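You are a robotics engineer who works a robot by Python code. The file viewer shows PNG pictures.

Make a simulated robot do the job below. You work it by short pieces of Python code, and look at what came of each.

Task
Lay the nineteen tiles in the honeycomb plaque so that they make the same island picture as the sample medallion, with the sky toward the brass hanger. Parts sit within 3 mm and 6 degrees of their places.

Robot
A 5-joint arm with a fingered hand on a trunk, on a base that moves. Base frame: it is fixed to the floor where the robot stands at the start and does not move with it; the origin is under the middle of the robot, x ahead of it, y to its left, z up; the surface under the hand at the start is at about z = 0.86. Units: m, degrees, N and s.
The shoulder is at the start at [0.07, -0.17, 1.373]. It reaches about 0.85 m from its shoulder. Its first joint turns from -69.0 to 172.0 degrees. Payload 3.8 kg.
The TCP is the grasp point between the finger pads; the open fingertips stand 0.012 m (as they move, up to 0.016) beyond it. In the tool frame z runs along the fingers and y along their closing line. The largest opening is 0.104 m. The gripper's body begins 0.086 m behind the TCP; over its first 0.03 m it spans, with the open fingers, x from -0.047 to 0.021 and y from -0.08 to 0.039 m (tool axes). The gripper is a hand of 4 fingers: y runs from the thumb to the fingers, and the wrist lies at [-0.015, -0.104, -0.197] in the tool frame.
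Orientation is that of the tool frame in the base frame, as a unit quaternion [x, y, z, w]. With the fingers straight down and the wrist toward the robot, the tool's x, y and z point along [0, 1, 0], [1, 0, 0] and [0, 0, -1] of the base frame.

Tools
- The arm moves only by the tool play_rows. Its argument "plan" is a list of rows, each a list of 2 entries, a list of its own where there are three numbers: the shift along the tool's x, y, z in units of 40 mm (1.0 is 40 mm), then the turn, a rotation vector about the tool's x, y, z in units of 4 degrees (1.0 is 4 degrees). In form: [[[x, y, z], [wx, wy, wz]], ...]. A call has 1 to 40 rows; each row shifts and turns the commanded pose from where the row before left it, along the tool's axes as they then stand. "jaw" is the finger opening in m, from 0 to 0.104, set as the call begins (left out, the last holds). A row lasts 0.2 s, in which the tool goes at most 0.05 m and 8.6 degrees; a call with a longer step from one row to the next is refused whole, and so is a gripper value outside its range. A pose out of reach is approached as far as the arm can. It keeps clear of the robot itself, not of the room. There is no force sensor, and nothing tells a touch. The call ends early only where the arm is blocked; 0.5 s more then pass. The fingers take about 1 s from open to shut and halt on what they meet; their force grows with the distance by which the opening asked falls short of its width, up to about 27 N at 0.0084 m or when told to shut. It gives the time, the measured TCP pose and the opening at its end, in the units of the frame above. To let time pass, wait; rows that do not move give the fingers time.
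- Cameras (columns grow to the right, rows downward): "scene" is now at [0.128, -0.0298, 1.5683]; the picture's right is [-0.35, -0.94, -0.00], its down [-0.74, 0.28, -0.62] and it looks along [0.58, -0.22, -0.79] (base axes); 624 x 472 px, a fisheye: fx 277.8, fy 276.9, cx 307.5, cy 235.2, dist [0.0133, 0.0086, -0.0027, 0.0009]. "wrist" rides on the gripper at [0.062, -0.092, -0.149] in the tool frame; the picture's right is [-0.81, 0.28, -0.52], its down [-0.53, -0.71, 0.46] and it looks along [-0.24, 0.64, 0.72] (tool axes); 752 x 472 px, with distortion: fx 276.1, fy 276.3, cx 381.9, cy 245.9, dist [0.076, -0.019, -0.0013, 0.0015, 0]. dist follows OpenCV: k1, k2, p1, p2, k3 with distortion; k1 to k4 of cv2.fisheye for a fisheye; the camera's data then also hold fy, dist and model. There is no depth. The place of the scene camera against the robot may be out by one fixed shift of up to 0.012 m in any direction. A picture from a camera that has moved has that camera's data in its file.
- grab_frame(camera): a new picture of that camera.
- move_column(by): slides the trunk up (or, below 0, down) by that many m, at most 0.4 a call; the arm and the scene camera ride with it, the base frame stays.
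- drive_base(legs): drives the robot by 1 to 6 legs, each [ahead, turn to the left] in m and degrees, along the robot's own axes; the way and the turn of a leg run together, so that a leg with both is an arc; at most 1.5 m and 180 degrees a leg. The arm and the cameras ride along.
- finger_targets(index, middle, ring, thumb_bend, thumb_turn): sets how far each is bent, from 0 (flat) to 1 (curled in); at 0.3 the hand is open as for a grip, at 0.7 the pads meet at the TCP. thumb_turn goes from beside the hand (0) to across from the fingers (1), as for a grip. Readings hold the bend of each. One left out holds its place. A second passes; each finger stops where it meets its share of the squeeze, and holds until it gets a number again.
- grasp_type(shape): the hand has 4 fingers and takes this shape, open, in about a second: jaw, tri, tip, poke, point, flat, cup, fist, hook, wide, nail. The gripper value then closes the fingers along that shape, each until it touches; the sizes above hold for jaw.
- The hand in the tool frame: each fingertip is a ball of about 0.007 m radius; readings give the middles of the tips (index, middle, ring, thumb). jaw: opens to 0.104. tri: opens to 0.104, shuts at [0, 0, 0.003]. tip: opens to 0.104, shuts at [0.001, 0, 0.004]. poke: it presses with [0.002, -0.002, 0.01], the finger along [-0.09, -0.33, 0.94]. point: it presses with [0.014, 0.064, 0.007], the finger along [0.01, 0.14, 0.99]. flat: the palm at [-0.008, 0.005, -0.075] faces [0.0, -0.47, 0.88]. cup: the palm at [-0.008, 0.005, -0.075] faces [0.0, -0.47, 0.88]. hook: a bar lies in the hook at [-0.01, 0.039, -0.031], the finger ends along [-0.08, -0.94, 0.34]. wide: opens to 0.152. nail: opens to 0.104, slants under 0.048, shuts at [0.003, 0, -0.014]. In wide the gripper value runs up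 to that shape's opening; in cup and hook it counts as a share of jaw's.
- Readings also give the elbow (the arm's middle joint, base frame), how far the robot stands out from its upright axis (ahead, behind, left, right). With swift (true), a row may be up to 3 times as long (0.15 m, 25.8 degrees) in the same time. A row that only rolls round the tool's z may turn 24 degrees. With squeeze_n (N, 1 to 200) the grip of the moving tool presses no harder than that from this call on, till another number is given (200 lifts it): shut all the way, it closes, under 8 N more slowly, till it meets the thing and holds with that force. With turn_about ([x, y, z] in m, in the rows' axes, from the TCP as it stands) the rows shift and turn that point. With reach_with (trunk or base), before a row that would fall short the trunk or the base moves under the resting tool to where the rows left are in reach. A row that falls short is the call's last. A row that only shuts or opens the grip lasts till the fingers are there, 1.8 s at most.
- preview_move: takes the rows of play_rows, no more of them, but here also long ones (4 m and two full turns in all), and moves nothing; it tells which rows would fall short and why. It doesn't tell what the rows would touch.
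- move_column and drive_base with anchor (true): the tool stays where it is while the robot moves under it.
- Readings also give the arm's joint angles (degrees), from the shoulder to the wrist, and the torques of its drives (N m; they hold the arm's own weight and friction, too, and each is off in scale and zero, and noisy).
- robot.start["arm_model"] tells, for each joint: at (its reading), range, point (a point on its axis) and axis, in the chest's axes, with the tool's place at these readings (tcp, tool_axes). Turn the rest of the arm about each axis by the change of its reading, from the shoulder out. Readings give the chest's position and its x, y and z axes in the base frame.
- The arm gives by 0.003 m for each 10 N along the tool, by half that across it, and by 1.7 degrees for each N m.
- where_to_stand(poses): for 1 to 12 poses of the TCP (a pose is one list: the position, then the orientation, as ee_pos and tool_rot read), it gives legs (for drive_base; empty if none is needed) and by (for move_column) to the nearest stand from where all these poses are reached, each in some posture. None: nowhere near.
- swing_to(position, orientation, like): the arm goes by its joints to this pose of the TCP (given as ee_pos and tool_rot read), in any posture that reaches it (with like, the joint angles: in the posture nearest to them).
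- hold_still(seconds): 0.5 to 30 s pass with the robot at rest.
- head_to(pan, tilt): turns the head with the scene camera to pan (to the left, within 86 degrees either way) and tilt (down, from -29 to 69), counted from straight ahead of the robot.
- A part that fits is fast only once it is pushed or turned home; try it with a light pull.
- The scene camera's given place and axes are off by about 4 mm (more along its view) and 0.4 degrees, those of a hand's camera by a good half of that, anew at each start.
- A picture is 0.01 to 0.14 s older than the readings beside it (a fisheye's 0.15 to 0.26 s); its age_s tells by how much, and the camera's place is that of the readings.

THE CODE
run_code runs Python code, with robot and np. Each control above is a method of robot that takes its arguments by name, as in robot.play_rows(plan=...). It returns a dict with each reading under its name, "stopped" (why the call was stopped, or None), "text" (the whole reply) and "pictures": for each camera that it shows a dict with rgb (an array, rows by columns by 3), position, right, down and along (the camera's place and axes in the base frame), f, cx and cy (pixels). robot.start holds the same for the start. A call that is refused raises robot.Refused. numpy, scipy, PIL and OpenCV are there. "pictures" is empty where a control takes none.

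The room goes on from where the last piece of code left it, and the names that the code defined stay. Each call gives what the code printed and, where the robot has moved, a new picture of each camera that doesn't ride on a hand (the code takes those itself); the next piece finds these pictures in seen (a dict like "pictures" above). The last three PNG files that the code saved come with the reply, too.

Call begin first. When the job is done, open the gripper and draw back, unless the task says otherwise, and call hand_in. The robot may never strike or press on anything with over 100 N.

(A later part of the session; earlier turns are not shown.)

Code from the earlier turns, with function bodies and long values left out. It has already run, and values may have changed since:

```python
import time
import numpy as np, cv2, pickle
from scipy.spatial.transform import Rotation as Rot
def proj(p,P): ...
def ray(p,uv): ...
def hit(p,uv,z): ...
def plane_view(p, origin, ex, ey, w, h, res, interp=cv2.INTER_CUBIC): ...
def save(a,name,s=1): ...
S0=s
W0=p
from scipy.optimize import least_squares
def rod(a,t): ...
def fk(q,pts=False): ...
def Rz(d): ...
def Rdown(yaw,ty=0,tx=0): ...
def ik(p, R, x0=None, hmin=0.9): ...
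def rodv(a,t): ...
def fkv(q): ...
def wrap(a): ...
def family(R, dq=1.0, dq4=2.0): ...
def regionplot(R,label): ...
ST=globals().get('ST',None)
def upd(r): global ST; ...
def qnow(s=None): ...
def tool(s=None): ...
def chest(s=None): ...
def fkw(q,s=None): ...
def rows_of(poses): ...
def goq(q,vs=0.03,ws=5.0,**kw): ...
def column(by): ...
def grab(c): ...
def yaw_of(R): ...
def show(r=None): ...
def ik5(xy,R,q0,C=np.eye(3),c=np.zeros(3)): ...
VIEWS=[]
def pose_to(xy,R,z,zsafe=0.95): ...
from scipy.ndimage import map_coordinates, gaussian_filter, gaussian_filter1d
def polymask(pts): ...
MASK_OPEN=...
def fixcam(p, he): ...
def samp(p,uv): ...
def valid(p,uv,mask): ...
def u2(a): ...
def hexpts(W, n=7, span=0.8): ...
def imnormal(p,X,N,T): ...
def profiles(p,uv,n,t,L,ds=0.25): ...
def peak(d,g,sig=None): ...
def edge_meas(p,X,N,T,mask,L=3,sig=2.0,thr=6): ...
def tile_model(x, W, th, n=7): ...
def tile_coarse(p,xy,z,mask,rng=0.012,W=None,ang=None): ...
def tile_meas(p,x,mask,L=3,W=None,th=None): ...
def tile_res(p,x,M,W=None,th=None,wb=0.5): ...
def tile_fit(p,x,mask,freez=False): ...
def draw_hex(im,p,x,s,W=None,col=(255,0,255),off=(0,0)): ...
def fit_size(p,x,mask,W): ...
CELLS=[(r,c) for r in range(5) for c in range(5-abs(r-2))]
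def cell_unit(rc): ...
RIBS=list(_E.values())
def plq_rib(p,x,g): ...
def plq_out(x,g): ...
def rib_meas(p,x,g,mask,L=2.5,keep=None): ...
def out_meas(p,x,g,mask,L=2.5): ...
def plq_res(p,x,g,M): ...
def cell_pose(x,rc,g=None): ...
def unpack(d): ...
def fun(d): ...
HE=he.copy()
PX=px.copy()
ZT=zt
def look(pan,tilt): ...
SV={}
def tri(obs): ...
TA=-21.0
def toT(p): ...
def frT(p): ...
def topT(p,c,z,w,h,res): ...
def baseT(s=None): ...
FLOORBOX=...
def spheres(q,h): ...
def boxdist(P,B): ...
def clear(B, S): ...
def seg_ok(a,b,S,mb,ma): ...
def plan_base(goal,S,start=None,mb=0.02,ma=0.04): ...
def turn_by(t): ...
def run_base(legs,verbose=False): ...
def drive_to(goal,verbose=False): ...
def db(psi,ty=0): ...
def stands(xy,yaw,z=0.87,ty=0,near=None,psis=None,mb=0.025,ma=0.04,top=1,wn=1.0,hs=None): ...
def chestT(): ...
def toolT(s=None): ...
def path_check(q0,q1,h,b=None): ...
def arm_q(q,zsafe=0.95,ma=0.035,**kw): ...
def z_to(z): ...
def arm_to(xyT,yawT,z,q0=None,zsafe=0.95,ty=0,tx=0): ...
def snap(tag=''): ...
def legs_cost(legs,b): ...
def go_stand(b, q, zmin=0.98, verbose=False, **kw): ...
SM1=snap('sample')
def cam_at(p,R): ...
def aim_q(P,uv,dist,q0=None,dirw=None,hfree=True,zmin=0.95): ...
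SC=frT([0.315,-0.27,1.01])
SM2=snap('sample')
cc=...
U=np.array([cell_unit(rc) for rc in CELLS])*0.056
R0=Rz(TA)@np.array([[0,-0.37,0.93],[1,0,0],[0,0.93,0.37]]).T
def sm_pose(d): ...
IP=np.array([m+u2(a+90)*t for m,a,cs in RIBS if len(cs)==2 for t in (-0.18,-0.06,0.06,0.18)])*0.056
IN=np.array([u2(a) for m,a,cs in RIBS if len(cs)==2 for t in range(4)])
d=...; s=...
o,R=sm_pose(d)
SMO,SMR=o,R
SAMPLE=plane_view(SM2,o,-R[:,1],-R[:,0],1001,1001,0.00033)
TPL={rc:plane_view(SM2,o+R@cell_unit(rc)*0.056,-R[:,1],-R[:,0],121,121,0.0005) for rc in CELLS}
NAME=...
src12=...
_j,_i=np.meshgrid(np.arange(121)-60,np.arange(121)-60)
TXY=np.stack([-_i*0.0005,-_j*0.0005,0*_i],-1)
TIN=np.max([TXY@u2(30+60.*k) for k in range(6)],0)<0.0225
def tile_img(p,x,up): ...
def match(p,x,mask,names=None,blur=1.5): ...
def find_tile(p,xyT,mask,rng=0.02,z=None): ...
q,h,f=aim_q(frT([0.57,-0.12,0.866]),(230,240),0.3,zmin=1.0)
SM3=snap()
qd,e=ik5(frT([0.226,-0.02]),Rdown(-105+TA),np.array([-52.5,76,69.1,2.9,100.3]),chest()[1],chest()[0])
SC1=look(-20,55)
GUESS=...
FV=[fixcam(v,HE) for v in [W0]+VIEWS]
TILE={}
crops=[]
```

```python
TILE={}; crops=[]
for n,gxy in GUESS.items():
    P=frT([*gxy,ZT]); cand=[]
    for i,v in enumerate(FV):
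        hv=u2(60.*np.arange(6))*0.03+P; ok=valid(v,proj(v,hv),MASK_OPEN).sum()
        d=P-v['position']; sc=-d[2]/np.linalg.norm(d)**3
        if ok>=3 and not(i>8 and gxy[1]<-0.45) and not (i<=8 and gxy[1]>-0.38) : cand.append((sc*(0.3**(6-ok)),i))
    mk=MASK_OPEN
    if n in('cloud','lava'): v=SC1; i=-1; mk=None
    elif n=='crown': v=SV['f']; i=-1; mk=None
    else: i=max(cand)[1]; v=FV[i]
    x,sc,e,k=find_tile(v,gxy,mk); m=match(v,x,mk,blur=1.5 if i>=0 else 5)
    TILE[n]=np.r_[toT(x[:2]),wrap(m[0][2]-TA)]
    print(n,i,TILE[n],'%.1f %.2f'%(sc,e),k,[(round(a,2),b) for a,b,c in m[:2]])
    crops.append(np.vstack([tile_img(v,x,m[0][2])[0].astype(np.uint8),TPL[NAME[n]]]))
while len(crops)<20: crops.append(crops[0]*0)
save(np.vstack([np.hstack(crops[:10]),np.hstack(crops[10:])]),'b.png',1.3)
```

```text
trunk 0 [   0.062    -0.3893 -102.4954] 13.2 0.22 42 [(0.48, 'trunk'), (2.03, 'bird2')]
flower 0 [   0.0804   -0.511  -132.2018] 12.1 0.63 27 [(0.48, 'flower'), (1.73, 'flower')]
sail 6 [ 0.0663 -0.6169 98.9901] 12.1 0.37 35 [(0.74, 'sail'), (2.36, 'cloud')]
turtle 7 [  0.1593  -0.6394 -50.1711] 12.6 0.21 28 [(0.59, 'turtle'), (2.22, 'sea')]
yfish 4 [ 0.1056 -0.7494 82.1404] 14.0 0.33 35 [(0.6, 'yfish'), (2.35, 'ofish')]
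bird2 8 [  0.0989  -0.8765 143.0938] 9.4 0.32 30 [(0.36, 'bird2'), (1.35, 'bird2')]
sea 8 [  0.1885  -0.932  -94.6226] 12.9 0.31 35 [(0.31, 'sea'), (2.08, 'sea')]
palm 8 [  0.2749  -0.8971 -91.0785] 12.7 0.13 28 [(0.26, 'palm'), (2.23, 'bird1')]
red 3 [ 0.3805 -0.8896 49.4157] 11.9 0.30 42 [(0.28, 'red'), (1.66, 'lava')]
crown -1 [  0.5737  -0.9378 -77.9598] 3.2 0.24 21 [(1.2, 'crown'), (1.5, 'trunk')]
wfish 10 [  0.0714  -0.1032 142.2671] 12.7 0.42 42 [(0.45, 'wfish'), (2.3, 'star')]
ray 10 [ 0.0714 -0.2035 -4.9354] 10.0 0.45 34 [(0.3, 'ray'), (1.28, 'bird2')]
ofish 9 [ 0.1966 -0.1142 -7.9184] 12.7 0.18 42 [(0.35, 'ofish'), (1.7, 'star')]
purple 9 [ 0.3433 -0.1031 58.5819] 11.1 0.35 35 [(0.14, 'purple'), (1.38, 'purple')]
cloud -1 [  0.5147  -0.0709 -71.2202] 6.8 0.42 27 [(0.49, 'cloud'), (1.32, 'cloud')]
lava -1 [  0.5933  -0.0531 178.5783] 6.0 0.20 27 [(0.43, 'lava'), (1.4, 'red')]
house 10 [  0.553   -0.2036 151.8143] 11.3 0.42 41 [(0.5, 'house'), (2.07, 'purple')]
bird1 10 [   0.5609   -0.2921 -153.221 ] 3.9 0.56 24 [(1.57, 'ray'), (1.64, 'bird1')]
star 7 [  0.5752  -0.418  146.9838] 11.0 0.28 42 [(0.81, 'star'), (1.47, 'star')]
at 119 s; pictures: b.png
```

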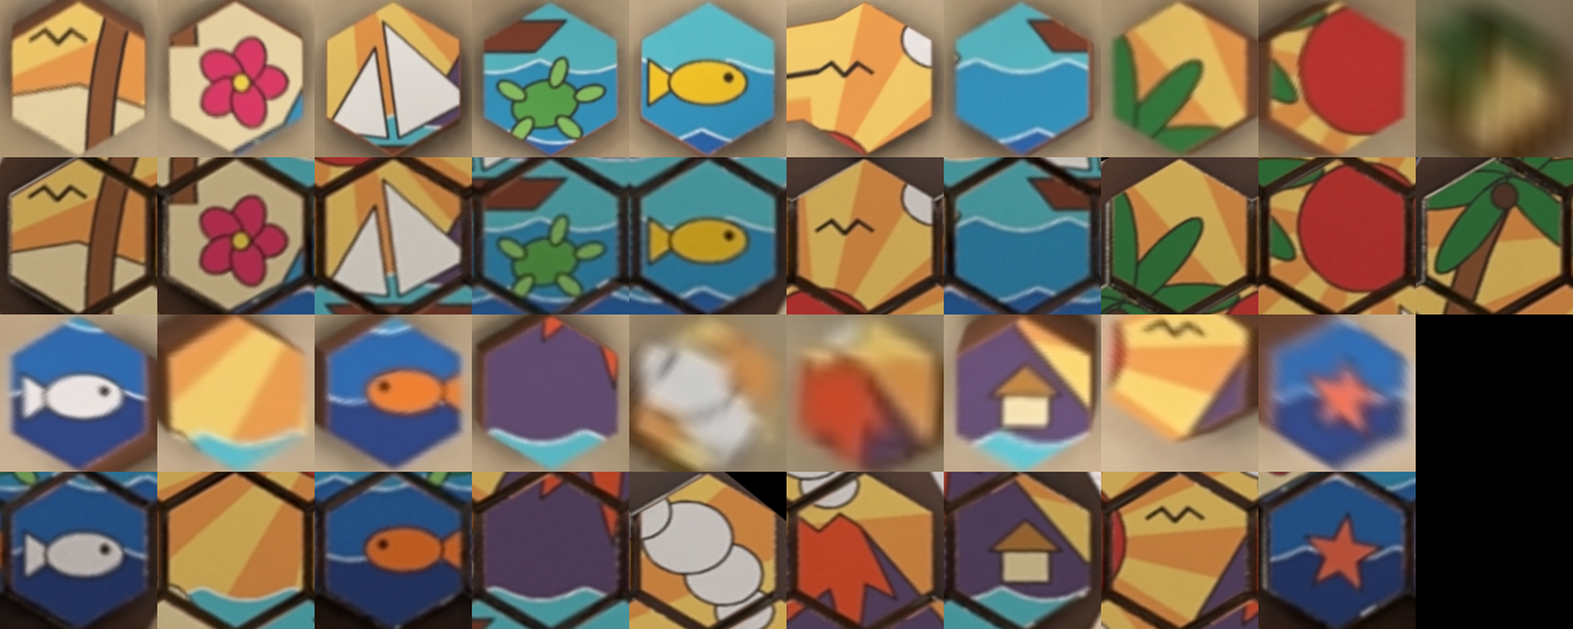

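```python
TILE['bird1']=np.array([0.551,-0.297,-153.])
PT_=np.r_[toT(PX[:3]),PX[3]-TA]; print(PT_)
def cellT(n): return cell_pose(PT_,NAME[n])[:2]
OFFS=[-150,-90,-30,30,90,150]
FE={}
t=time.time()
for n in NAME:
    row=[]
    for off in OFFS:
        a=stands(TILE[n][:2],TILE[n][2]+off,wn=0); b=stands(cellT(n),PT_[3]+off,0.885,wn=0); FE[n,off]=(a,b)
        row.append('%4d:%s/%s'%(off,'%4.1f'%a[0][0] if a else ' -- ','%4.1f'%b[0][0] if b else ' -- '))
    print('%-7s'%n,NAME[n],'%5d'%TILE[n][2],' '.join(row))
print(time.time()-t)
```

```text
[ 0.3867 -0.6563  0.8698 -0.1554]
palm    (0, 0)   -91 -150: 1.2/ --   -90: 4.4/ 1.2  -30: -- / 1.3   30: -- / 1.5   90: 1.2/ --   150: 1.2/ -- 
bird2   (0, 1)   143 -150: 1.2/ --   -90: 1.1/ 1.2  -30: 1.1/ 1.3   30: 1.3/ 1.5   90: -- / --   150: -- / -- 
cloud   (0, 2)   -71 -150: -- / --   -90: 1.2/ 1.2  -30: -- / 1.4   30: -- / 1.5   90: -- / --   150: -- / -- 
crown   (1, 0)   -77 -150: -- / --   -90: -- / --   -30: -- / --    30: -- / 1.3   90: -- / 1.9  150: -- / -- 
red     (1, 1)    49 -150: 1.6/ --   -90: -- / 1.2  -30: 1.2/ 1.4   30: 1.3/ 1.3   90: -- / 1.9  150: -- / -- 
bird1   (1, 2)  -153 -150: -- / --   -90: -- / 1.2  -30: -- / 1.5   30: -- / 1.3   90: -- / 1.9  150: -- / -- 
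lava    (1, 3)   178 -150: -- / --   -90: -- / 1.2  -30: -- / 1.6   30: 1.2/ 1.3   90: 1.1/ 1.9  150: 1.1/ -- 
trunk   (2, 0)  -102 -150: -- / --   -90: -- / --   -30: -- / --    30: -- / 1.2   90: -- / 1.4  150: -- / -- 
ray     (2, 1)    -4 -150: -- / --   -90: -- / --   -30: -- / 2.3   30: -- / 1.2   90: -- / 1.4  150: -- / -- 
sail    (2, 2)    98 -150: -- / --   -90: 1.2/ 1.3  -30: 1.1/ 1.7   30: 1.1/ 1.2   90: 1.7/ 1.4  150: -- / -- 
purple  (2, 3)    58 -150: -- / --   -90: -- / 1.3  -30: -- / 2.2   30: -- / 1.2   90: -- / 1.4  150: -- / -- 
house   (2, 4)   151 -150: -- / --   -90: -- / 1.4  -30: -- / --    30: -- / 1.2   90: -- / 1.4  150: -- / -- 
flower  (3, 0)  -132 -150: 1.1/ --   -90: 1.1/ --   -30: -- / --    30: -- / 1.2   90: 1.8/ 1.3  150: 1.1/ 2.5
sea     (3, 1)   -94 -150: 1.2/ --   -90: 1.9/ 1.4  -30: -- / 4.6   30: -- / 1.2   90: 1.2/ 1.3  150: 1.1/ 2.5
turtle  (3, 2)   -50 -150: 1.3/ --   -90: -- / 1.4  -30: -- / --    30: 1.3/ 1.2   90: 1.1/ 1.3  150: 1.1/ 2.5
yfish   (3, 3)    82 -150: -- / --   -90: 1.2/ 1.5  -30: 1.1/ --    30: 1.1/ 1.2   90: 1.3/ 1.3  150: -- / 2.5
star    (4, 0)   146 -150: -- / --   -90: -- / --   -30: -- / --    30: -- / 1.2   90: 1.2/ 1.2  150: -- / 1.6
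ofish   (4, 1)    -7 -150: -- / --   -90: -- / 1.7  -30: -- / --    30: -- / 1.2   90: -- / 1.2  150: -- / 1.6
wfish   (4, 2)   142 -150: -- / --   -90: -- / 1.8  -30: -- / --    30: -- / 1.2   90: -- / 1.2  150: -- / 1.6
9.275587558746338
at 119 s; pictures: none, as the robot has not moved
```

```python
src13=r'''
from scipy.ndimage import distance_transform_edt
def easel_points(o,R,plate,legs):
    g=np.arange(-0.17,0.171,0.004); A,B=np.meshgrid(g,g); P=np.c_[A.ravel(),B.ravel(),0*A.ravel()]
    P=P[(np.max([P@u2(60.*k) for k in range(6)],0)<0.143)|(np.hypot(P[:,0]-0.15,P[:,1])<0.022)]
    pts=[o+(P+[0,0,d])@R.T for d in np.arange(0,-0.029,-0.004)]
    s,t=np.meshgrid(np.linspace(0,1,70),np.linspace(0,1,70)); s=s.ravel()[:,None]; t=t.ravel()[:,None]
    Q=plate[0]*(1-s)*(1-t)+plate[1]*s*(1-t)+plate[2]*s*t+plate[3]*(1-s)*t
    pts.append(np.c_[Q,np.full(len(Q),0.866)]); k=(t[:,0]<0.15)&(s[:,0]>0.1)&(s[:,0]<0.9); pts.append(np.c_[Q[k],np.full(k.sum(),0.885)])
    for a,b in legs:
        for dx in (-0.007,0.007):
            for dy in (-0.008,0.008): pts.append(a+(b-a)*np.linspace(0,1,70)[:,None]+[dx,dy,0])
    return np.concatenate(pts)
ELO=np.array([-0.15,-0.75,0.8]); ERES=0.005
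def make_edf(P):
    G=np.ones((190,190,140),bool); I=np.round((P-ELO)/ERES).astype(int); G[I[:,0],I[:,1],I[:,2]]=False
    return distance_transform_edt(G)*ERES
def edist(P):
    I=(P-ELO)/ERES; return map_coordinates(EDF,I.reshape(-1,3).T,order=1,mode='nearest').reshape(P.shape[:-1])
BOX=np.array([[[0.665,-5,0],[1.15,-0.68,2.4]],[[0.08,-5,0],[0.67,-1.26,1.35]],[[-5,0.97,0],[5,3,3]],[[-5,-5,0],[-1.75,5,3]]])
HANDS=np.array([(-0.015,-0.104,-0.197,0.055),(-0.013,-0.06,-0.15,0.048),(-0.013,-0.02,-0.105,0.042),(-0.013,0.012,-0.08,0.04),(0.0,-0.055,-0.1,0.028),(0.062,-0.092,-0.149,0.03),(0.03,-0.1,-0.17,0.035),
  (0.004,0.04,-0.055,0.02),(-0.03,0.04,-0.055,0.02),(0.004,0.048,-0.028,0.016),(-0.03,0.052,-0.03,0.018),(0,-0.048,-0.06,0.022),(0,-0.048,-0.03,0.016),
  (0.006,0.044,0.0,0.01),(-0.011,0.044,0,0.01),(-0.028,0.055,-0.002,0.01),(0,-0.044,0,0.01),(0,0,0.005,0.028)])
def spheres(q,h):
    p,R,P=fk(q,True); S=[]
    for s in np.linspace(0,1,6): S.append(np.r_[P[1]+(P[2]-P[1])*s,0.065])
    for s in np.linspace(0.2,1,5): S.append(np.r_[P[2]+(P[3]-P[2])*s,0.055])
    S=np.r_[np.array(S),np.c_[p+HANDS[:,:3]@R.T,HANDS[:,3]]]; S[:,2]+=h; return S
def clear(B,S):
    B=np.atleast_2d(B); a=np.radians(B[:,2]); c,s=np.cos(a)[:,None],np.sin(a)[:,None]
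    P=np.stack([B[:,:1]+c*S[:,0]-s*S[:,1],B[:,1:2]+s*S[:,0]+c*S[:,1],np.tile(S[:,2],(len(B),1))],-1)
    return boxdist(B[:,:2],FLOORBOX)-0.31,(np.minimum(boxdist(P,BOX),edist(P))-S[:,3]).min(1)
'''
open('h13.py','w').write(src13); exec(src13)
v5=FV[5]
pl=np.array([toT(hit(SM1,(341/2,311/2),0.864))[:2],toT(hit(SM1,(749/2,441/2),0.864))[:2],toT(hit(FV[0],(471/2,388/2),0.864))[:2],toT(hit(FV[0],(691/2,276/2),0.864))[:2]])
print(pl, toT(hit(FV[0],(172/2,108/2),0.864)))
lb=[toT(hit(FV[0],(548/2,336/2),0.864)),toT(hit(FV[0],(638/2,290/2),0.864))]; print(lb)
oT=toT(SMO); RT_=Rz(-TA)@SMR
legs_=[(b,oT+RT_@[0.085,(b-oT)@RT_[:,1],-0.03]) for b in lb]; print(legs_)
EP=easel_points(oT,RT_,pl,legs_); EDF=make_edf(EP)
ims=[]
for v in (FV[5],SM1,SC1,S0):
    im=np.ascontiguousarray(v['rgb']).copy(); uv=proj(v,frT(EP[::23])).round().astype(int); ok=valid(v,uv,None); im[uv[ok,1],uv[ok,0]]=(255,0,255); ims.append(np.pad(im,((0,0),(0,752-im.shape[1]),(0,0))))
save(np.vstack([np.hstack(ims[:2]),np.hstack(ims[2:])]),'a.png')
for n in NAME:
    row=[]
    for off in OFFS:
        a=stands(TILE[n][:2],TILE[n][2]+off,wn=0,ma=0.025); b=stands(cellT(n),PT_[3]+off,0.885,wn=0,ma=0.03); FE[n,off]=(a,b)
        f=lambda a:'%4.1f%s'%(a[0][0],'B' if a[0][1][0]>0.9 else 'L' if a[0][1][0]>-0.2 else 'F') if a else ' --  '
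        row.append('%4d:%s/%s'%(off,f(a),f(b)))
    print('%-7s'%n,NAME[n],'%5d'%TILE[n][2],' '.join(row))
```

```text
[[ 0.413  -0.1734]
 [ 0.1766 -0.2023]
 [ 0.2004 -0.4079]
 [ 0.436  -0.382 ]] [ 0.1785 -0.1951  0.864 ]
[array([ 0.2702, -0.3918,  0.864 ]), array([ 0.3707, -0.3792,  0.864 ])]
[(array([ 0.2702, -0.3918,  0.864 ]), array([ 0.2662, -0.3408,  1.066 ])), (array([ 0.3707, -0.3792,  0.864 ]), array([ 0.367 , -0.3309,  1.0655]))]
palm    (0, 0)   -91 -150: 1.2F/ --    -90: 4.4F/ 1.2B  -30: --  / 1.3B   30: --  / 1.5F   90: 1.2F/ --    150: 1.2F/ --  
bird2   (0, 1)   143 -150: 1.2F/ --    -90: 1.1F/ 1.2B  -30: 1.1F/ 1.3B   30: 1.3F/ 1.5F   90: --  / --    150: --  / --  
cloud   (0, 2)   -71 -150: --  / --    -90: 1.2B/ 1.2B  -30: 1.1B/ 1.4B   30: 1.1B/ 1.5F   90: 1.1L/ --    150: 1.2L/ --  
crown   (1, 0)   -77 -150: --  / --    -90: --  / 1.2B  -30: --  / 1.4B   30: 2.0B/ 1.3F   90: --  / 1.9F  150: --  / --  
red     (1, 1)    49 -150: 1.6B/ --    -90: --  / 1.2B  -30: 1.2F/ 1.4B   30: 1.3F/ 1.3F   90: --  / 1.9F  150: --  / --  
bird1   (1, 2)  -153 -150: --  / --    -90: --  / 1.2B  -30: --  / 1.5B   30: 1.1B/ 1.3F   90: --  / 1.9F  150: --  / --  
lava    (1, 3)   178 -150: 1.1L/ --    -90: 1.3L/ 1.2B  -30: --  / 1.6B   30: 1.2B/ 1.3F   90: 1.1B/ 1.9F  150: 1.1B/ --  
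trunk   (2, 0)  -102 -150: 1.1F/ --    -90: --  / --    -30: --  / 1.6B   30: --  / 1.2F   90: 1.2F/ 1.4F  150: 1.1F/ --  
ray     (2, 1)    -4 -150: 2.7F/ --    -90: 1.2L/ 1.2B  -30: 1.1L/ 1.6B   30: 1.1F/ 1.2F   90: --  / 1.4F  150: --  / --  
sail    (2, 2)    98 -150: --  / --    -90: 1.2F/ 1.3B  -30: 1.1F/ 1.7B   30: 1.1F/ 1.2F   90: 1.7F/ 1.4F  150: --  / --  
purple  (2, 3)    58 -150: --  / --    -90: --  / 1.3B  -30: 1.1L/ 2.2B   30: --  / 1.2F   90: --  / 1.4F  150: 1.2B/ --  
house   (2, 4)   151 -150: --  / --    -90: --  / 1.4B  -30: --  / --     30: 3.3B/ 1.2F   90: 1.1B/ 1.4F  150: 1.1B/ --  
flower  (3, 0)  -132 -150: 1.1F/ --    -90: 1.1F/ 1.3B  -30: 2.2F/ 2.5B   30: --  / 1.2F   90: 1.8L/ 1.3F  150: 1.1F/ 2.5F
sea     (3, 1)   -94 -150: 1.2F/ --    -90: 1.9F/ 1.4B  -30: --  / 4.6B   30: --  / 1.2F   90: 1.2F/ 1.3F  150: 1.1F/ 2.5F
turtle  (3, 2)   -50 -150: 1.3F/ --    -90: --  / 1.4B  -30: --  / --     30: 1.3F/ 1.2F   90: 1.1F/ 1.3F  150: 1.1F/ 2.5F
yfish   (3, 3)    82 -150: --  / --    -90: 1.2F/ 1.5B  -30: 1.1F/ --     30: 1.1F/ 1.2F   90: 1.3F/ 1.3F  150: --  / 2.5F
star    (4, 0)   146 -150: 1.4B/ --    -90: --  / 1.5B  -30: --  / --     30: --  / 1.2F   90: 1.2B/ 1.2F  150: 1.1B/ 1.6F
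ofish   (4, 1)    -7 -150: 1.5B/ --    -90: --  / 1.6B  -30: --  / --     30: 1.1L/ 1.2F   90: --  / 1.2F  150: --  / 1.6F
wfish   (4, 2)   142 -150: 1.1L/ --    -90: 1.1F/ 1.8B  -30: 1.1F/ --     30: 1.2F/ 1.2F   90: --  / 1.2F  150: 1.1L/ 1.6F
at 119 s; pictures: a.png
```

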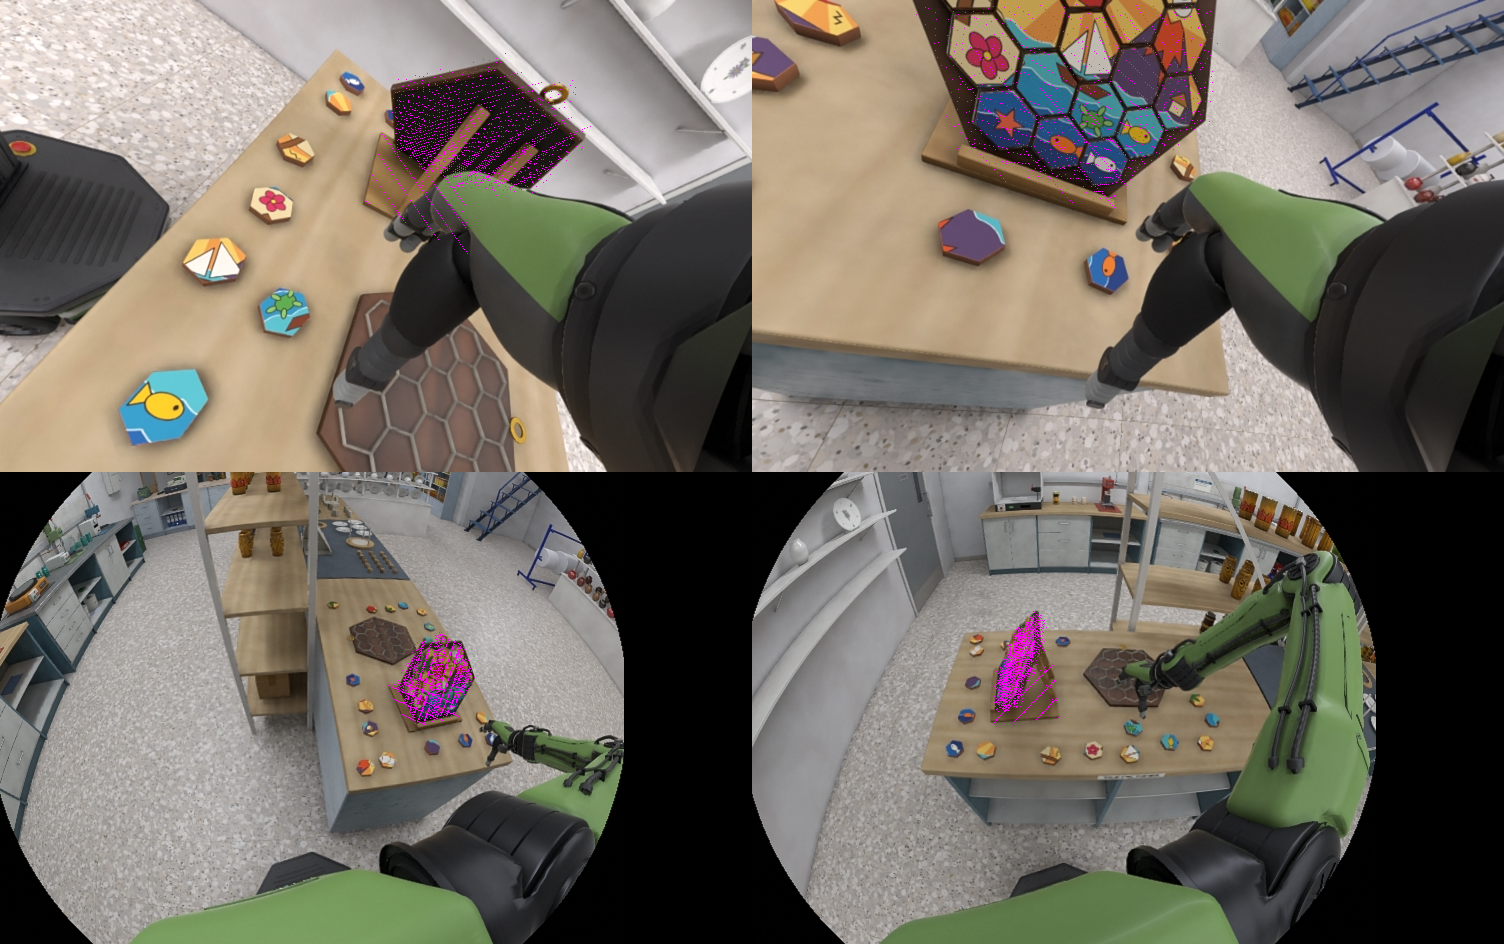

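```python
Z=[[0,0,0],[0,0,0]]
def jaw(w,n=3,**kw): return upd(robot.play_rows(plan=[Z]*n,jaw=float(w),**kw))
ims=[]
for shp in ('tri','jaw','tip'):
    upd(robot.grasp_type(shape=shp))
    for w in (0.075,0.06,0.05):
        r=jaw(w,4); print(shp,w,r['opening'],r['bend'],r['fingertips'])
    ims.append(grab('wrist')['rgb'][150:420,250:560])
    if shp=='tri':
        sc_=look(-50,55)
show()
save(np.hstack(ims),'a.png',1.7)
uv=proj(sc_,np.array(ST['ee_pos'])).astype(int); save(sc_['rgb'][uv[1]-50:uv[1]+50,uv[0]-50:uv[0]+90],'b.png',6)
```

```text
tri 0.075 0.074 [0.41, 0.41, 0.95, 0.42, 0.99] [[0.0095, 0.0444, 0.0047], [-0.0087, 0.0438, 0.0045], [-0.0254, -0.0065, -0.0553], [0.0007, -0.0453, 0.0034]]
tri 0.06 0.0591 [0.47, 0.47, 0.95, 0.48, 1.0] [[0.0082, 0.0374, 0.0036], [-0.0094, 0.0367, 0.0038], [-0.0254, -0.0065, -0.0553], [0.0001, -0.0386, 0.0028]]
tri 0.05 0.0498 [0.5, 0.51, 0.95, 0.51, 1.0] [[0.0076, 0.0315, 0.0039], [-0.0085, 0.0317, 0.0042], [-0.0254, -0.0065, -0.0553], [0.0002, -0.0326, 0.003]]
jaw 0.075 0.0742 [0.41, 0.41, 0.41, 0.42, 0.99] [[0.0058, 0.0443, 0.0037], [-0.0115, 0.0448, 0.004], [-0.0271, 0.0451, 0.0004], [-0.0001, -0.0459, 0.0035]]
jaw 0.06 0.0595 [0.47, 0.47, 0.47, 0.47, 1.0] [[0.0062, 0.0372, 0.0049], [-0.0109, 0.0381, 0.0032], [-0.0265, 0.0378, -0.0005], [0.0001, -0.038, 0.0027]]
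jaw 0.05 0.0495 [0.51, 0.51, 0.51, 0.51, 1.0] [[0.0062, 0.0314, 0.0039], [-0.0112, 0.0317, 0.0035], [-0.0273, 0.0338, -0.0002], [0.0002, -0.0333, 0.0037]]
tip 0.075 0.0714 [0.41, 0.93, 0.95, 0.42, 1.0] [[0.0002, 0.0437, 0.0034], [-0.0086, -0.0037, -0.0468], [-0.0254, -0.008, -0.0551], [0.0003, -0.045, 0.0028]]
tip 0.06 0.059 [0.47, 0.93, 0.95, 0.47, 1.0] [[-0.0004, 0.0372, 0.0041], [-0.0092, -0.0034, -0.0469], [-0.0249, -0.0074, -0.056], [0.0, -0.0378, 0.0031]]
tip 0.05 0.0503 [0.51, 0.93, 0.95, 0.5, 1.0] [[0.0002, 0.0321, 0.004], [-0.0091, -0.0031, -0.0471], [-0.0249, -0.0074, -0.056], [0.0, -0.0334, 0.0029]]
t 137.4 pos [0.7673, 0.1429, 0.9978] yaw -125.9 z [ 0.002 -0.007 -1.   ] q [-52.2  76.2  68.7   3.5 100.2] chest [1.4561, 0.324, 1.4869] base [1.4591, 0.3203, -96.5] open 0.0503
at 137 s; pictures: scene, a.png, b.png
```

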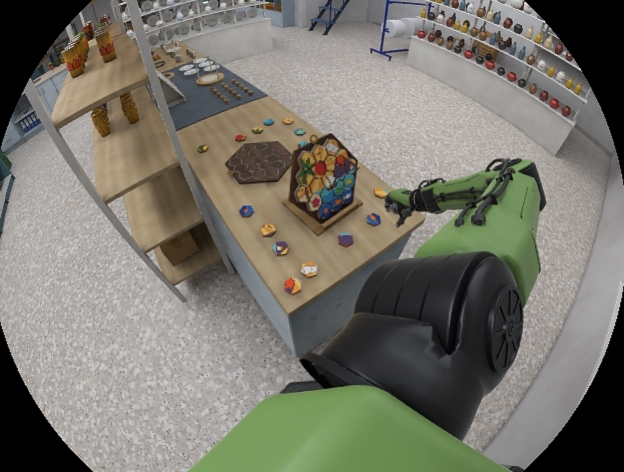

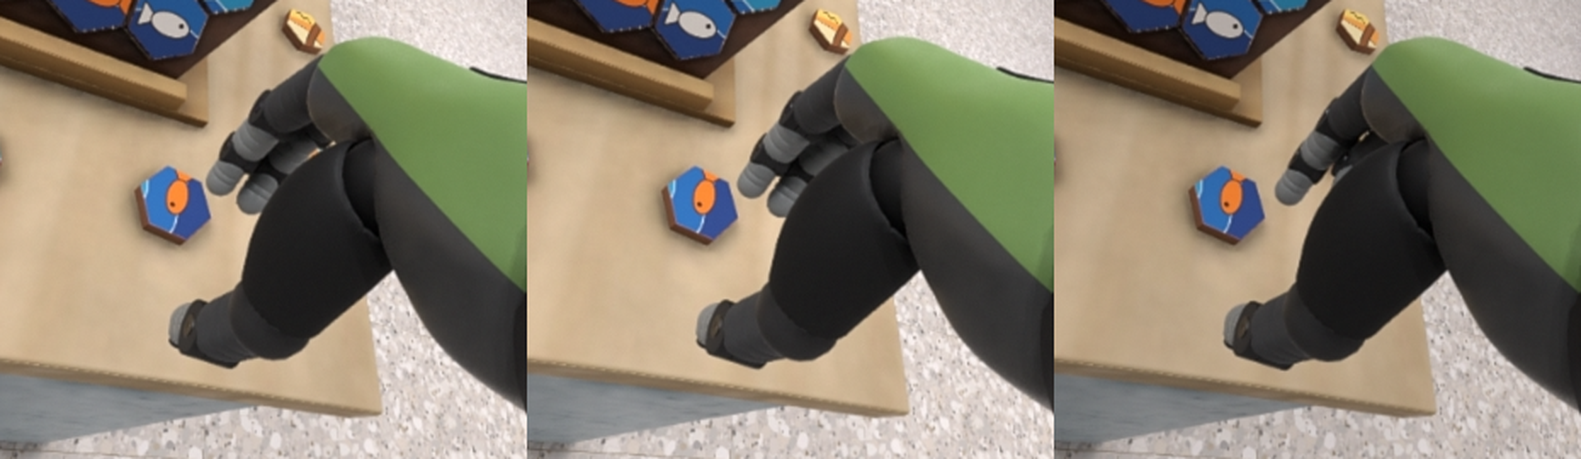

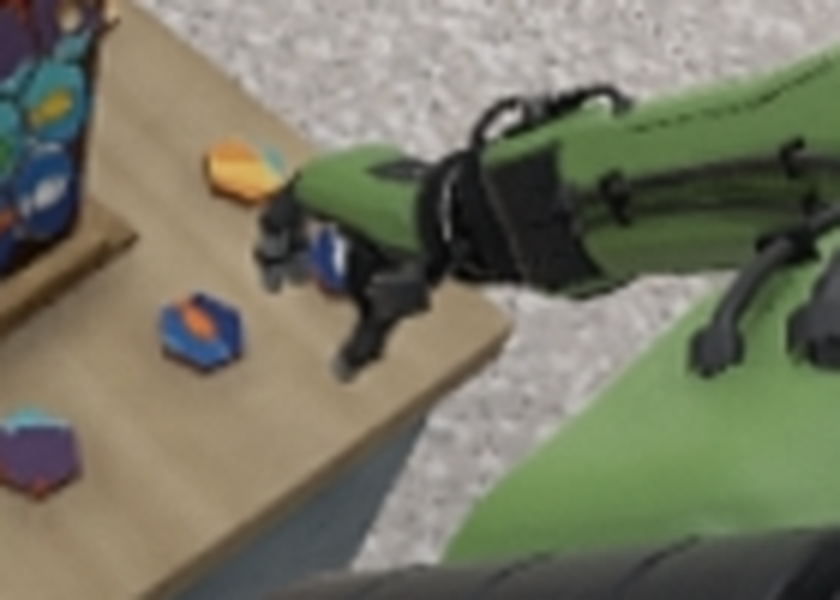

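```python
upd(robot.grasp_type(shape='tri')); jaw(0.078)
n='sail'; off=30
o=stands(TILE[n][:2],TILE[n][2]+off,wn=0.1)[0]; print(o)
t=time.time(); print(go_stand(o[1],o[2],verbose=True),time.time()-t)
arm_to(TILE[n][:2],TILE[n][2]+off,0.93); show(); print(toolT())
v=snap(); save(v['rgb'],'a.png',2)
sc_=look(-45,50)
```

```text
(np.float64(1.29631998711467), array([-0.4022, -0.6925, 48.9901]), array([-56.2992, 121.    , 108.    ,  25.7608,  52.2105]), np.float64(80.0), np.float64(6.213170603621959), np.float64(2.1628734420111133), np.float64(0.19056182567279373))
(np.float64(4.57619836675815), [], [('t', np.float64(-1.2800544978722155), 74.21994550212779), ('g', array([-0.42,  0.42]), -1), ('t', np.float64(90.91903924998826), 92.1990937478605), ('g', array([-0.4022, -0.6925]), -1), ('t', np.float64(48.99005370521991), -41.92898554476835)])
[-0.3987 -0.6959 49.4   ] 20.761519193649292
t 171.7 pos [0.4065, -0.3547, 0.9289] yaw 107.9 z [-0.004 -0.001 -1.   ] q [-56.1 121.2 109.   24.8  52.9] chest [-0.0545, -0.2652, 1.3017] base [-0.0565, -0.2638, 28.4] open 0.0768
[  0.0662  -0.6148   0.9289 128.9452]
at 173 s; pictures: scene, a.png
```

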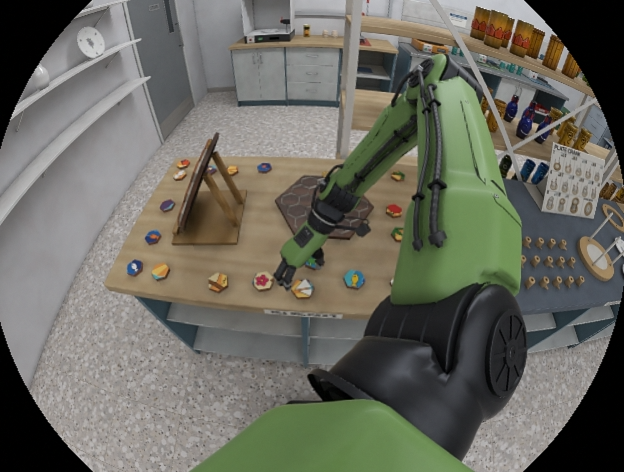

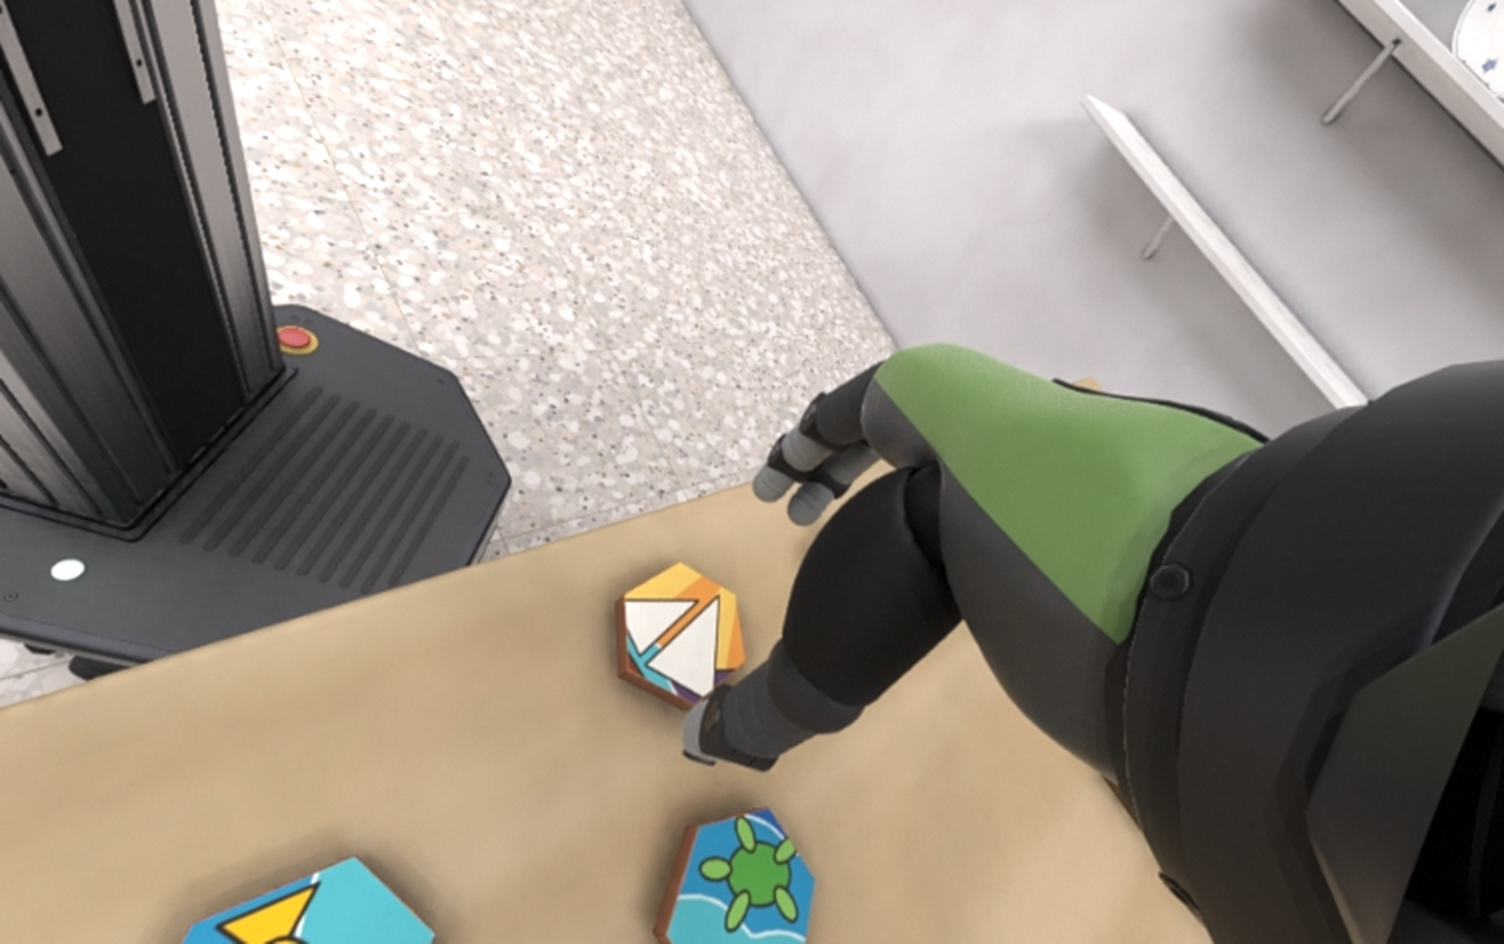

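```python
_rest=[(875,360),(930,335),(1100,370),(1280,400),(1400,356),(1504,344),(1504,944),(1144,944),(1140,880),(1104,790),(1000,724),(950,650),(870,730),(790,780)]
MASK_TRI=polymask(np.array([(700,775),(675,760),(677,712),(722,678),(760,650),(778,610),(792,552),(812,535),(783,525),(745,497),(765,445),(806,390)]+_rest)/2)
x,sc,e,k=find_tile(v,TILE[n][:2],MASK_TRI); print(toT(x[:3]),x[3]-TA,sc,e,k,match(v,x,MASK_TRI)[:2],TILE[n])
print(tile_fit(v,x,MASK_TRI,True))
def nudge(dxy=(0,0),dyaw=0,level=True,gain=1.0,ty=0):
    # shifts the tool in the base frame, keeps the fingers straight down
    p,R=tool(); q0=qnow(); c,C=chest(); pm,Rm=fkw(q0)
    Rt=Rdown(yaw_of(R)+dyaw,ty) if level else Rz(dyaw)@R
    dR=Rot.from_rotvec(Rot.from_matrix(Rt@R.T).as_rotvec()*gain).as_matrix()
    q,e=ik5(pm[:2]+np.array(dxy)*gain,dR@Rm,q0,C,c)
    if e>0.5: raise RuntimeError('nudge: no ik')
    return q,fkw(q)[0][2]-pm[2]
for d in [(0.002,0),(0,0.002),(-0.001,0),(0,-0.001),(-0.0005,0),(0,-0.0005),(0,0),(0.005,0),(-0.005,0)]:
    p0,R0_=tool(); q,dz=nudge(d); goq(q); p1,R1=tool(); v=snap(); x,e,k=tile_fit(v,tile_coarse(v,x[:2],ZT,MASK_TRI,0.004)[0],MASK_TRI)
    print(d,'moved',(p1-p0)*1000,'dz plan %.1f'%(dz*1000),'tilt',np.degrees(R1[:2,2]),'yaw %.2f'%yaw_of(R1),'tile',x[:2]*1000,'%.2f'%x[3])
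```

```text
[ 0.0645 -0.6152  0.8664] 69.02733024243676 11.034663774251305 0.3956830763375336 38 [(0.4631291627883911, 'sail', 78.02733024243673), (2.306636095046997, 'cloud', -161.97266975756327)] [ 0.0663 -0.6169 98.9901]
(array([ 0.4046, -0.3551,  0.8677, 48.0607]), np.float64(0.40504517818065), 38)
(0.002, 0) moved [ 2.2 -1.5  1.9] dz plan 0.8 tilt [ 0.1489 -0.2085] yaw 107.95 tile [ 403.6429 -353.9484] 48.25
(0, 0.002) moved [-1.7  1.2  2.4] dz plan 2.5 tilt [0.3214 0.1671] yaw 108.06 tile [ 404.0832 -353.9362] 47.66
(-0.001, 0) moved [0.6 2.2 0.2] dz plan -0.2 tilt [-0.1131 -0.018 ] yaw 108.06 tile [ 405.623  -355.2774] 47.77
(0, -0.001) moved [-0.3 -1.4 -2.4] dz plan -1.2 tilt [-0.0953 -0.131 ] yaw 107.95 tile [ 405.0996 -354.9992] 47.54
(-0.0005, 0) moved [-0.6 -0.2  1. ] dz plan -0.3 tilt [0.0777 0.2442] yaw 107.83 tile [ 405.5201 -353.0453] 47.99
(0, -0.0005) moved [-0.4  0.3 -2.1] dz plan -0.7 tilt [ 0.018  -0.1131] yaw 108.06 tile [ 403.6855 -354.7265] 47.80
(0, 0) moved [ 0.2  0.  -0.1] dz plan 0.2 tilt [-0.0953 -0.131 ] yaw 107.95 tile [ 403.6191 -354.743 ] 47.72
(0.005, 0) moved [ 6.2 -1.4  3.2] dz plan 3.1 tilt [0.0592 0.3574] yaw 108.06 tile [ 405.4311 -355.049 ] 48.15
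(-0.005, 0) moved [-6.  -0.8 -4. ] dz plan -3.5 tilt [-0.0774 -0.2442] yaw 107.95 tile [ 405.2616 -354.9209] 48.23
at 178 s; pictures: scene
```

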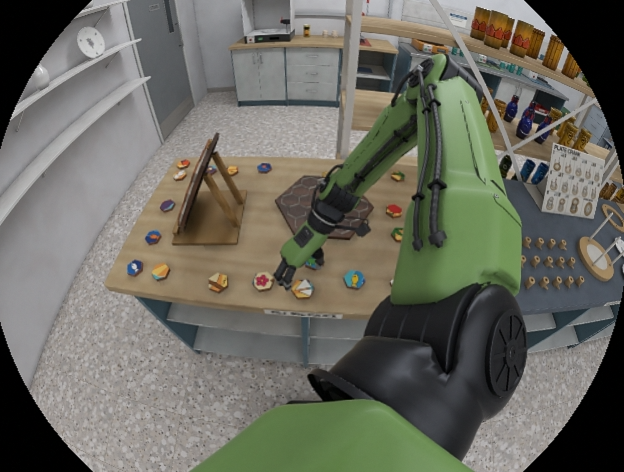

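```python
RN0=Rdown(yaw_of(tool()[1]))
def rel_tile(x0):
    # tile in a nominal level tool frame, from the picture only (height from the tile's size)
    p=grab('wrist'); pt,_=tool(); v=cam_at(pt,RN0); v['rgb']=p['rgb']
    x,e,k=tile_fit(v,tile_coarse(v,x0[:2],ZT,MASK_TRI,0.005,ang=[x0[3]])[0],MASK_TRI)
    x,e,k=tile_fit(v,x,MASK_TRI,True)
    return (pt-x[:3])*1000,x[3],proj(v,x[:3])
prev=rel_tile(x); print(prev)
for d in [None,None,(0.001,0),(0.001,0),(0.001,0),(-0.001,0),(-0.001,0),(-0.001,0),(0,0.001),(0,0.001),(0,-0.001),(0,-0.001),'c-1','c-1','c-1','c+1','c+1','c-5']:
    p0,_=tool(); dz=0
    if d is None: upd(robot.play_rows(plan=[Z]))
    elif isinstance(d,str): column(float(d[1:])/1000)
    else: q,dz=nudge(d,level=False); goq(q)
    upd(robot.hold_still(seconds=0.5))
    cur=rel_tile(x); print(d,'dz %.1f'%(dz*1000),'read',(tool()[0]-p0)*1000,'cam',np.round(cur[0]-prev[0],2),'px',np.round(cur[2]-prev[2],2),qnow(),ST['chest position'][2]); prev=cur
```

```text
(array([ 2.0079, -3.999 , 61.647 ]), np.float64(47.88367679872858), array([342.1843, 313.5938]))
None dz 0.0 read [ 0.2  0.  -0.2] cam [ 0.39 -0.26 -0.06] px [-0.1  -0.58] [-56.2 121.3 109.1  24.4  52.8] 1.3016
None dz 0.0 read [0.  0.1 0.1] cam [ 0.    0.1  -0.04] px [-0.06  0.07] [-56.1 121.3 109.1  24.4  52.8] 1.3016
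(0.001, 0) dz 0.6 read [ 0.  -0.1  0. ] cam [ 0.02 -0.14  0.15] px [ 0.02 -0.09] [-56.1 121.3 109.1  24.4  52.8] 1.3016
(0.001, 0) dz 0.6 read [2.3 2.1 2.9] cam [1.72 0.61 1.15] px [-2.46 -0.6 ] [-56.  121.4 108.9  24.8  53.1] 1.3016
(0.001, 0) dz 0.6 read [ 1.2 -0.2  1. ] cam [ 1.58 -0.02  1.22] px [-1.89 -0.96] [-55.8 121.5 108.6  25.1  53.2] 1.3016
(-0.001, 0) dz -0.6 read [-2.1 -0.8 -1.9] cam [-2.   -0.19 -0.84] px [2.22 1.29] [-56.  121.4 108.9  24.9  53. ] 1.3016
(-0.001, 0) dz -0.6 read [-0.1 -0.3 -0.8] cam [-0.78  0.35 -0.5 ] px [0.64 0.8 ] [-56.  121.3 109.   24.7  53. ] 1.3016
(-0.001, 0) dz -0.6 read [0.1 0.2 0.7] cam [-0.99 -0.05 -1.3 ] px [1.51 0.38] [-56.1 121.3 109.2  24.4  52.9] 1.3016
(0, 0.001) dz 0.9 read [-0.4  0.5  0.2] cam [0.46 0.5  1.45] px [-1.47  0.51] [-56.  121.4 109.2  24.5  53. ] 1.3016
(0, 0.001) dz 0.9 read [-0.7  2.   1.5] cam [0.09 1.15 1.17] px [-1.51  1.28] [-55.8 121.5 109.4  24.5  53.2] 1.3016
(0, -0.001) dz -0.9 read [ 0.1 -1.4 -1.5] cam [-0.03 -0.65 -0.93] px [ 0.97 -0.83] [-55.9 121.5 109.4  24.3  53.1] 1.3016
(0, -0.001) dz -0.9 read [ 0.8 -1.2 -1. ] cam [-0.23 -0.94 -1.38] px [ 1.59 -1.06] [-56.1 121.3 109.2  24.5  52.9] 1.3016
c-1 dz 0.0 read [-1.3 -0.7 -0.1] cam [ 0.15 -0.39 -0.75] px [ 0.54 -0.71] [-56.1 121.3 109.1  24.6  52.9] 1.3018
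c-1 dz 0.0 read [ 1.   1.3 -1.8] cam [ 0.45  0.77 -1.06] px [-0.42 -0.12] [-55.9 121.4 109.1  24.6  53. ] 1.2997
c-1 dz 0.0 read [-1.   0.4 -0.9] cam [-0.13 -0.89 -0.58] px [ 1.07 -0.83] [-56.1 121.3 109.2  24.4  52.9] 1.2997
c+1 dz 0.0 read [ 1.7 -1.4  0.2] cam [0.13 0.46 0.2 ] px [-0.55  0.33] [-56.  121.3 109.   24.8  53. ] 1.2997
c+1 dz 0.0 read [-1.7  1.5  1.4] cam [-0.92 -0.21  1.06] px [0.4 1. ] [-56.1 121.3 109.2  24.5  52.9] 1.3011
c-5 dz 0.0 read [ 0.2 -1.8 -4.2] cam [ 0.52 -0.87 -3.65] px [ 2.06 -2.46] [-56.1 121.2 109.1  24.6  52.9] 1.2974
at 197 s; pictures: scene
```

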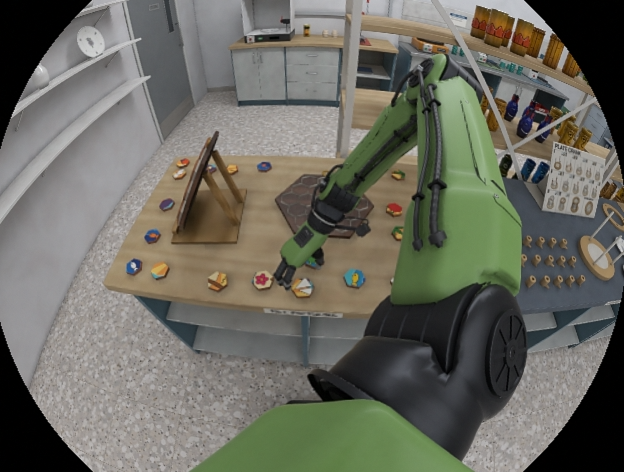

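```python
def meas_tile(x0,mask=None,freez=True):
    mask=MASK_TRI if mask is None else mask
    v=snap(); x,sc=tile_coarse(v,x0[:2],ZT,mask,0.006,ang=x0[3]+np.arange(-4,5,2.)); x,e,k=tile_fit(v,x,mask,freez); return v,x,e,k
def center_on(x0,yaw_off,tol=0.0007):
    for it in range(5):
        v,x,e,k=meas_tile(x0); p,R=tool(); d=x[:2]-p[:2]; dy=float(wrap(x[3]+yaw_off-yaw_of(R)))
        tilt=np.degrees(np.hypot(*R[:2,2]))
        print(' d',np.round(d*1000,1),'dyaw %.1f'%dy,'h %.1f'%((p[2]-x[2])*1000),'z %.4f'%p[2],'tilt %.2f'%tilt,'e %.2f'%e,k)
        if np.linalg.norm(d)<tol and abs(dy)<0.7 and tilt<0.6: break
        q,dz=nudge(d,dy if abs(dy)>0.4 else 0,level=tilt>0.45 or abs(dy)>0.4); goq(q); upd(robot.hold_still(seconds=0.5))
    return x,p[2]-x[2]
z_to(0.89); upd(robot.hold_still(seconds=0.5))
x,hh=center_on(x,60)
column(-(hh-0.005))
for i in range(9):
    upd(robot.hold_still(seconds=0.5)); v,x,e,k=meas_tile(x); p,R=tool()
    print('z %.4f'%p[2],'chest',ST['chest position'][2],'h %.1f'%((p[2]-x[2])*1000),np.round((x[:2]-p[:2])*1000,1),ST['joint torques'],[f[2] for f in ST['fingertips']])
    if i==0: tq0=np.array(ST['joint torques'])
    if abs(np.array(ST['joint torques'])-tq0).max()>2.2: break
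    if i<8: column(-0.001)
save(v['rgb'][180:420,280:520],'a.png',4)
```

```text
d [-2.4 -0.3] dyaw 0.3 h 20.5 z 0.8891 tilt 0.26 e 0.43 29
 d [-1.1  0. ] dyaw 0.4 h 19.6 z 0.8879 tilt 0.16 e 0.37 27
 d [-0.2  0.4] dyaw 0.2 h 20.3 z 0.8877 tilt 0.26 e 0.40 26
z 0.8719 chest 1.2469 h 4.2 [-1.3 -1.5] [9.51, 5.0, 0.64, 0.11, 0.02, 0.33, -0.02] [0.0045, 0.0041, -0.0548, 0.0032]
z 0.8717 chest 1.2469 h 3.9 [-1.2 -1.4] [8.87, 4.96, 0.63, 0.02, 0.02, 0.23, -0.02] [0.0045, 0.0041, -0.0548, 0.0032]
z 0.8719 chest 1.2435 h 2.7 [ 1.2 -1.3] [8.1, 4.94, 0.48, -0.25, 0.01, -0.02, -0.04] [0.0045, 0.0031, -0.0548, 0.0032]
z 0.8723 chest 1.2435 h 3.4 [ 0.8 -1.2] [8.08, 4.75, 0.59, -0.15, 0.0, 0.06, -0.05] [0.0045, 0.0034, -0.0548, 0.0032]
z 0.8716 chest 1.2441 h 2.4 [-0.2 -0.4] [6.73, 5.13, 0.63, -0.33, 0.01, -0.37, -0.03] [0.0045, 0.0042, -0.0548, 0.0032]
at 206 s; pictures: scene, a.png
```

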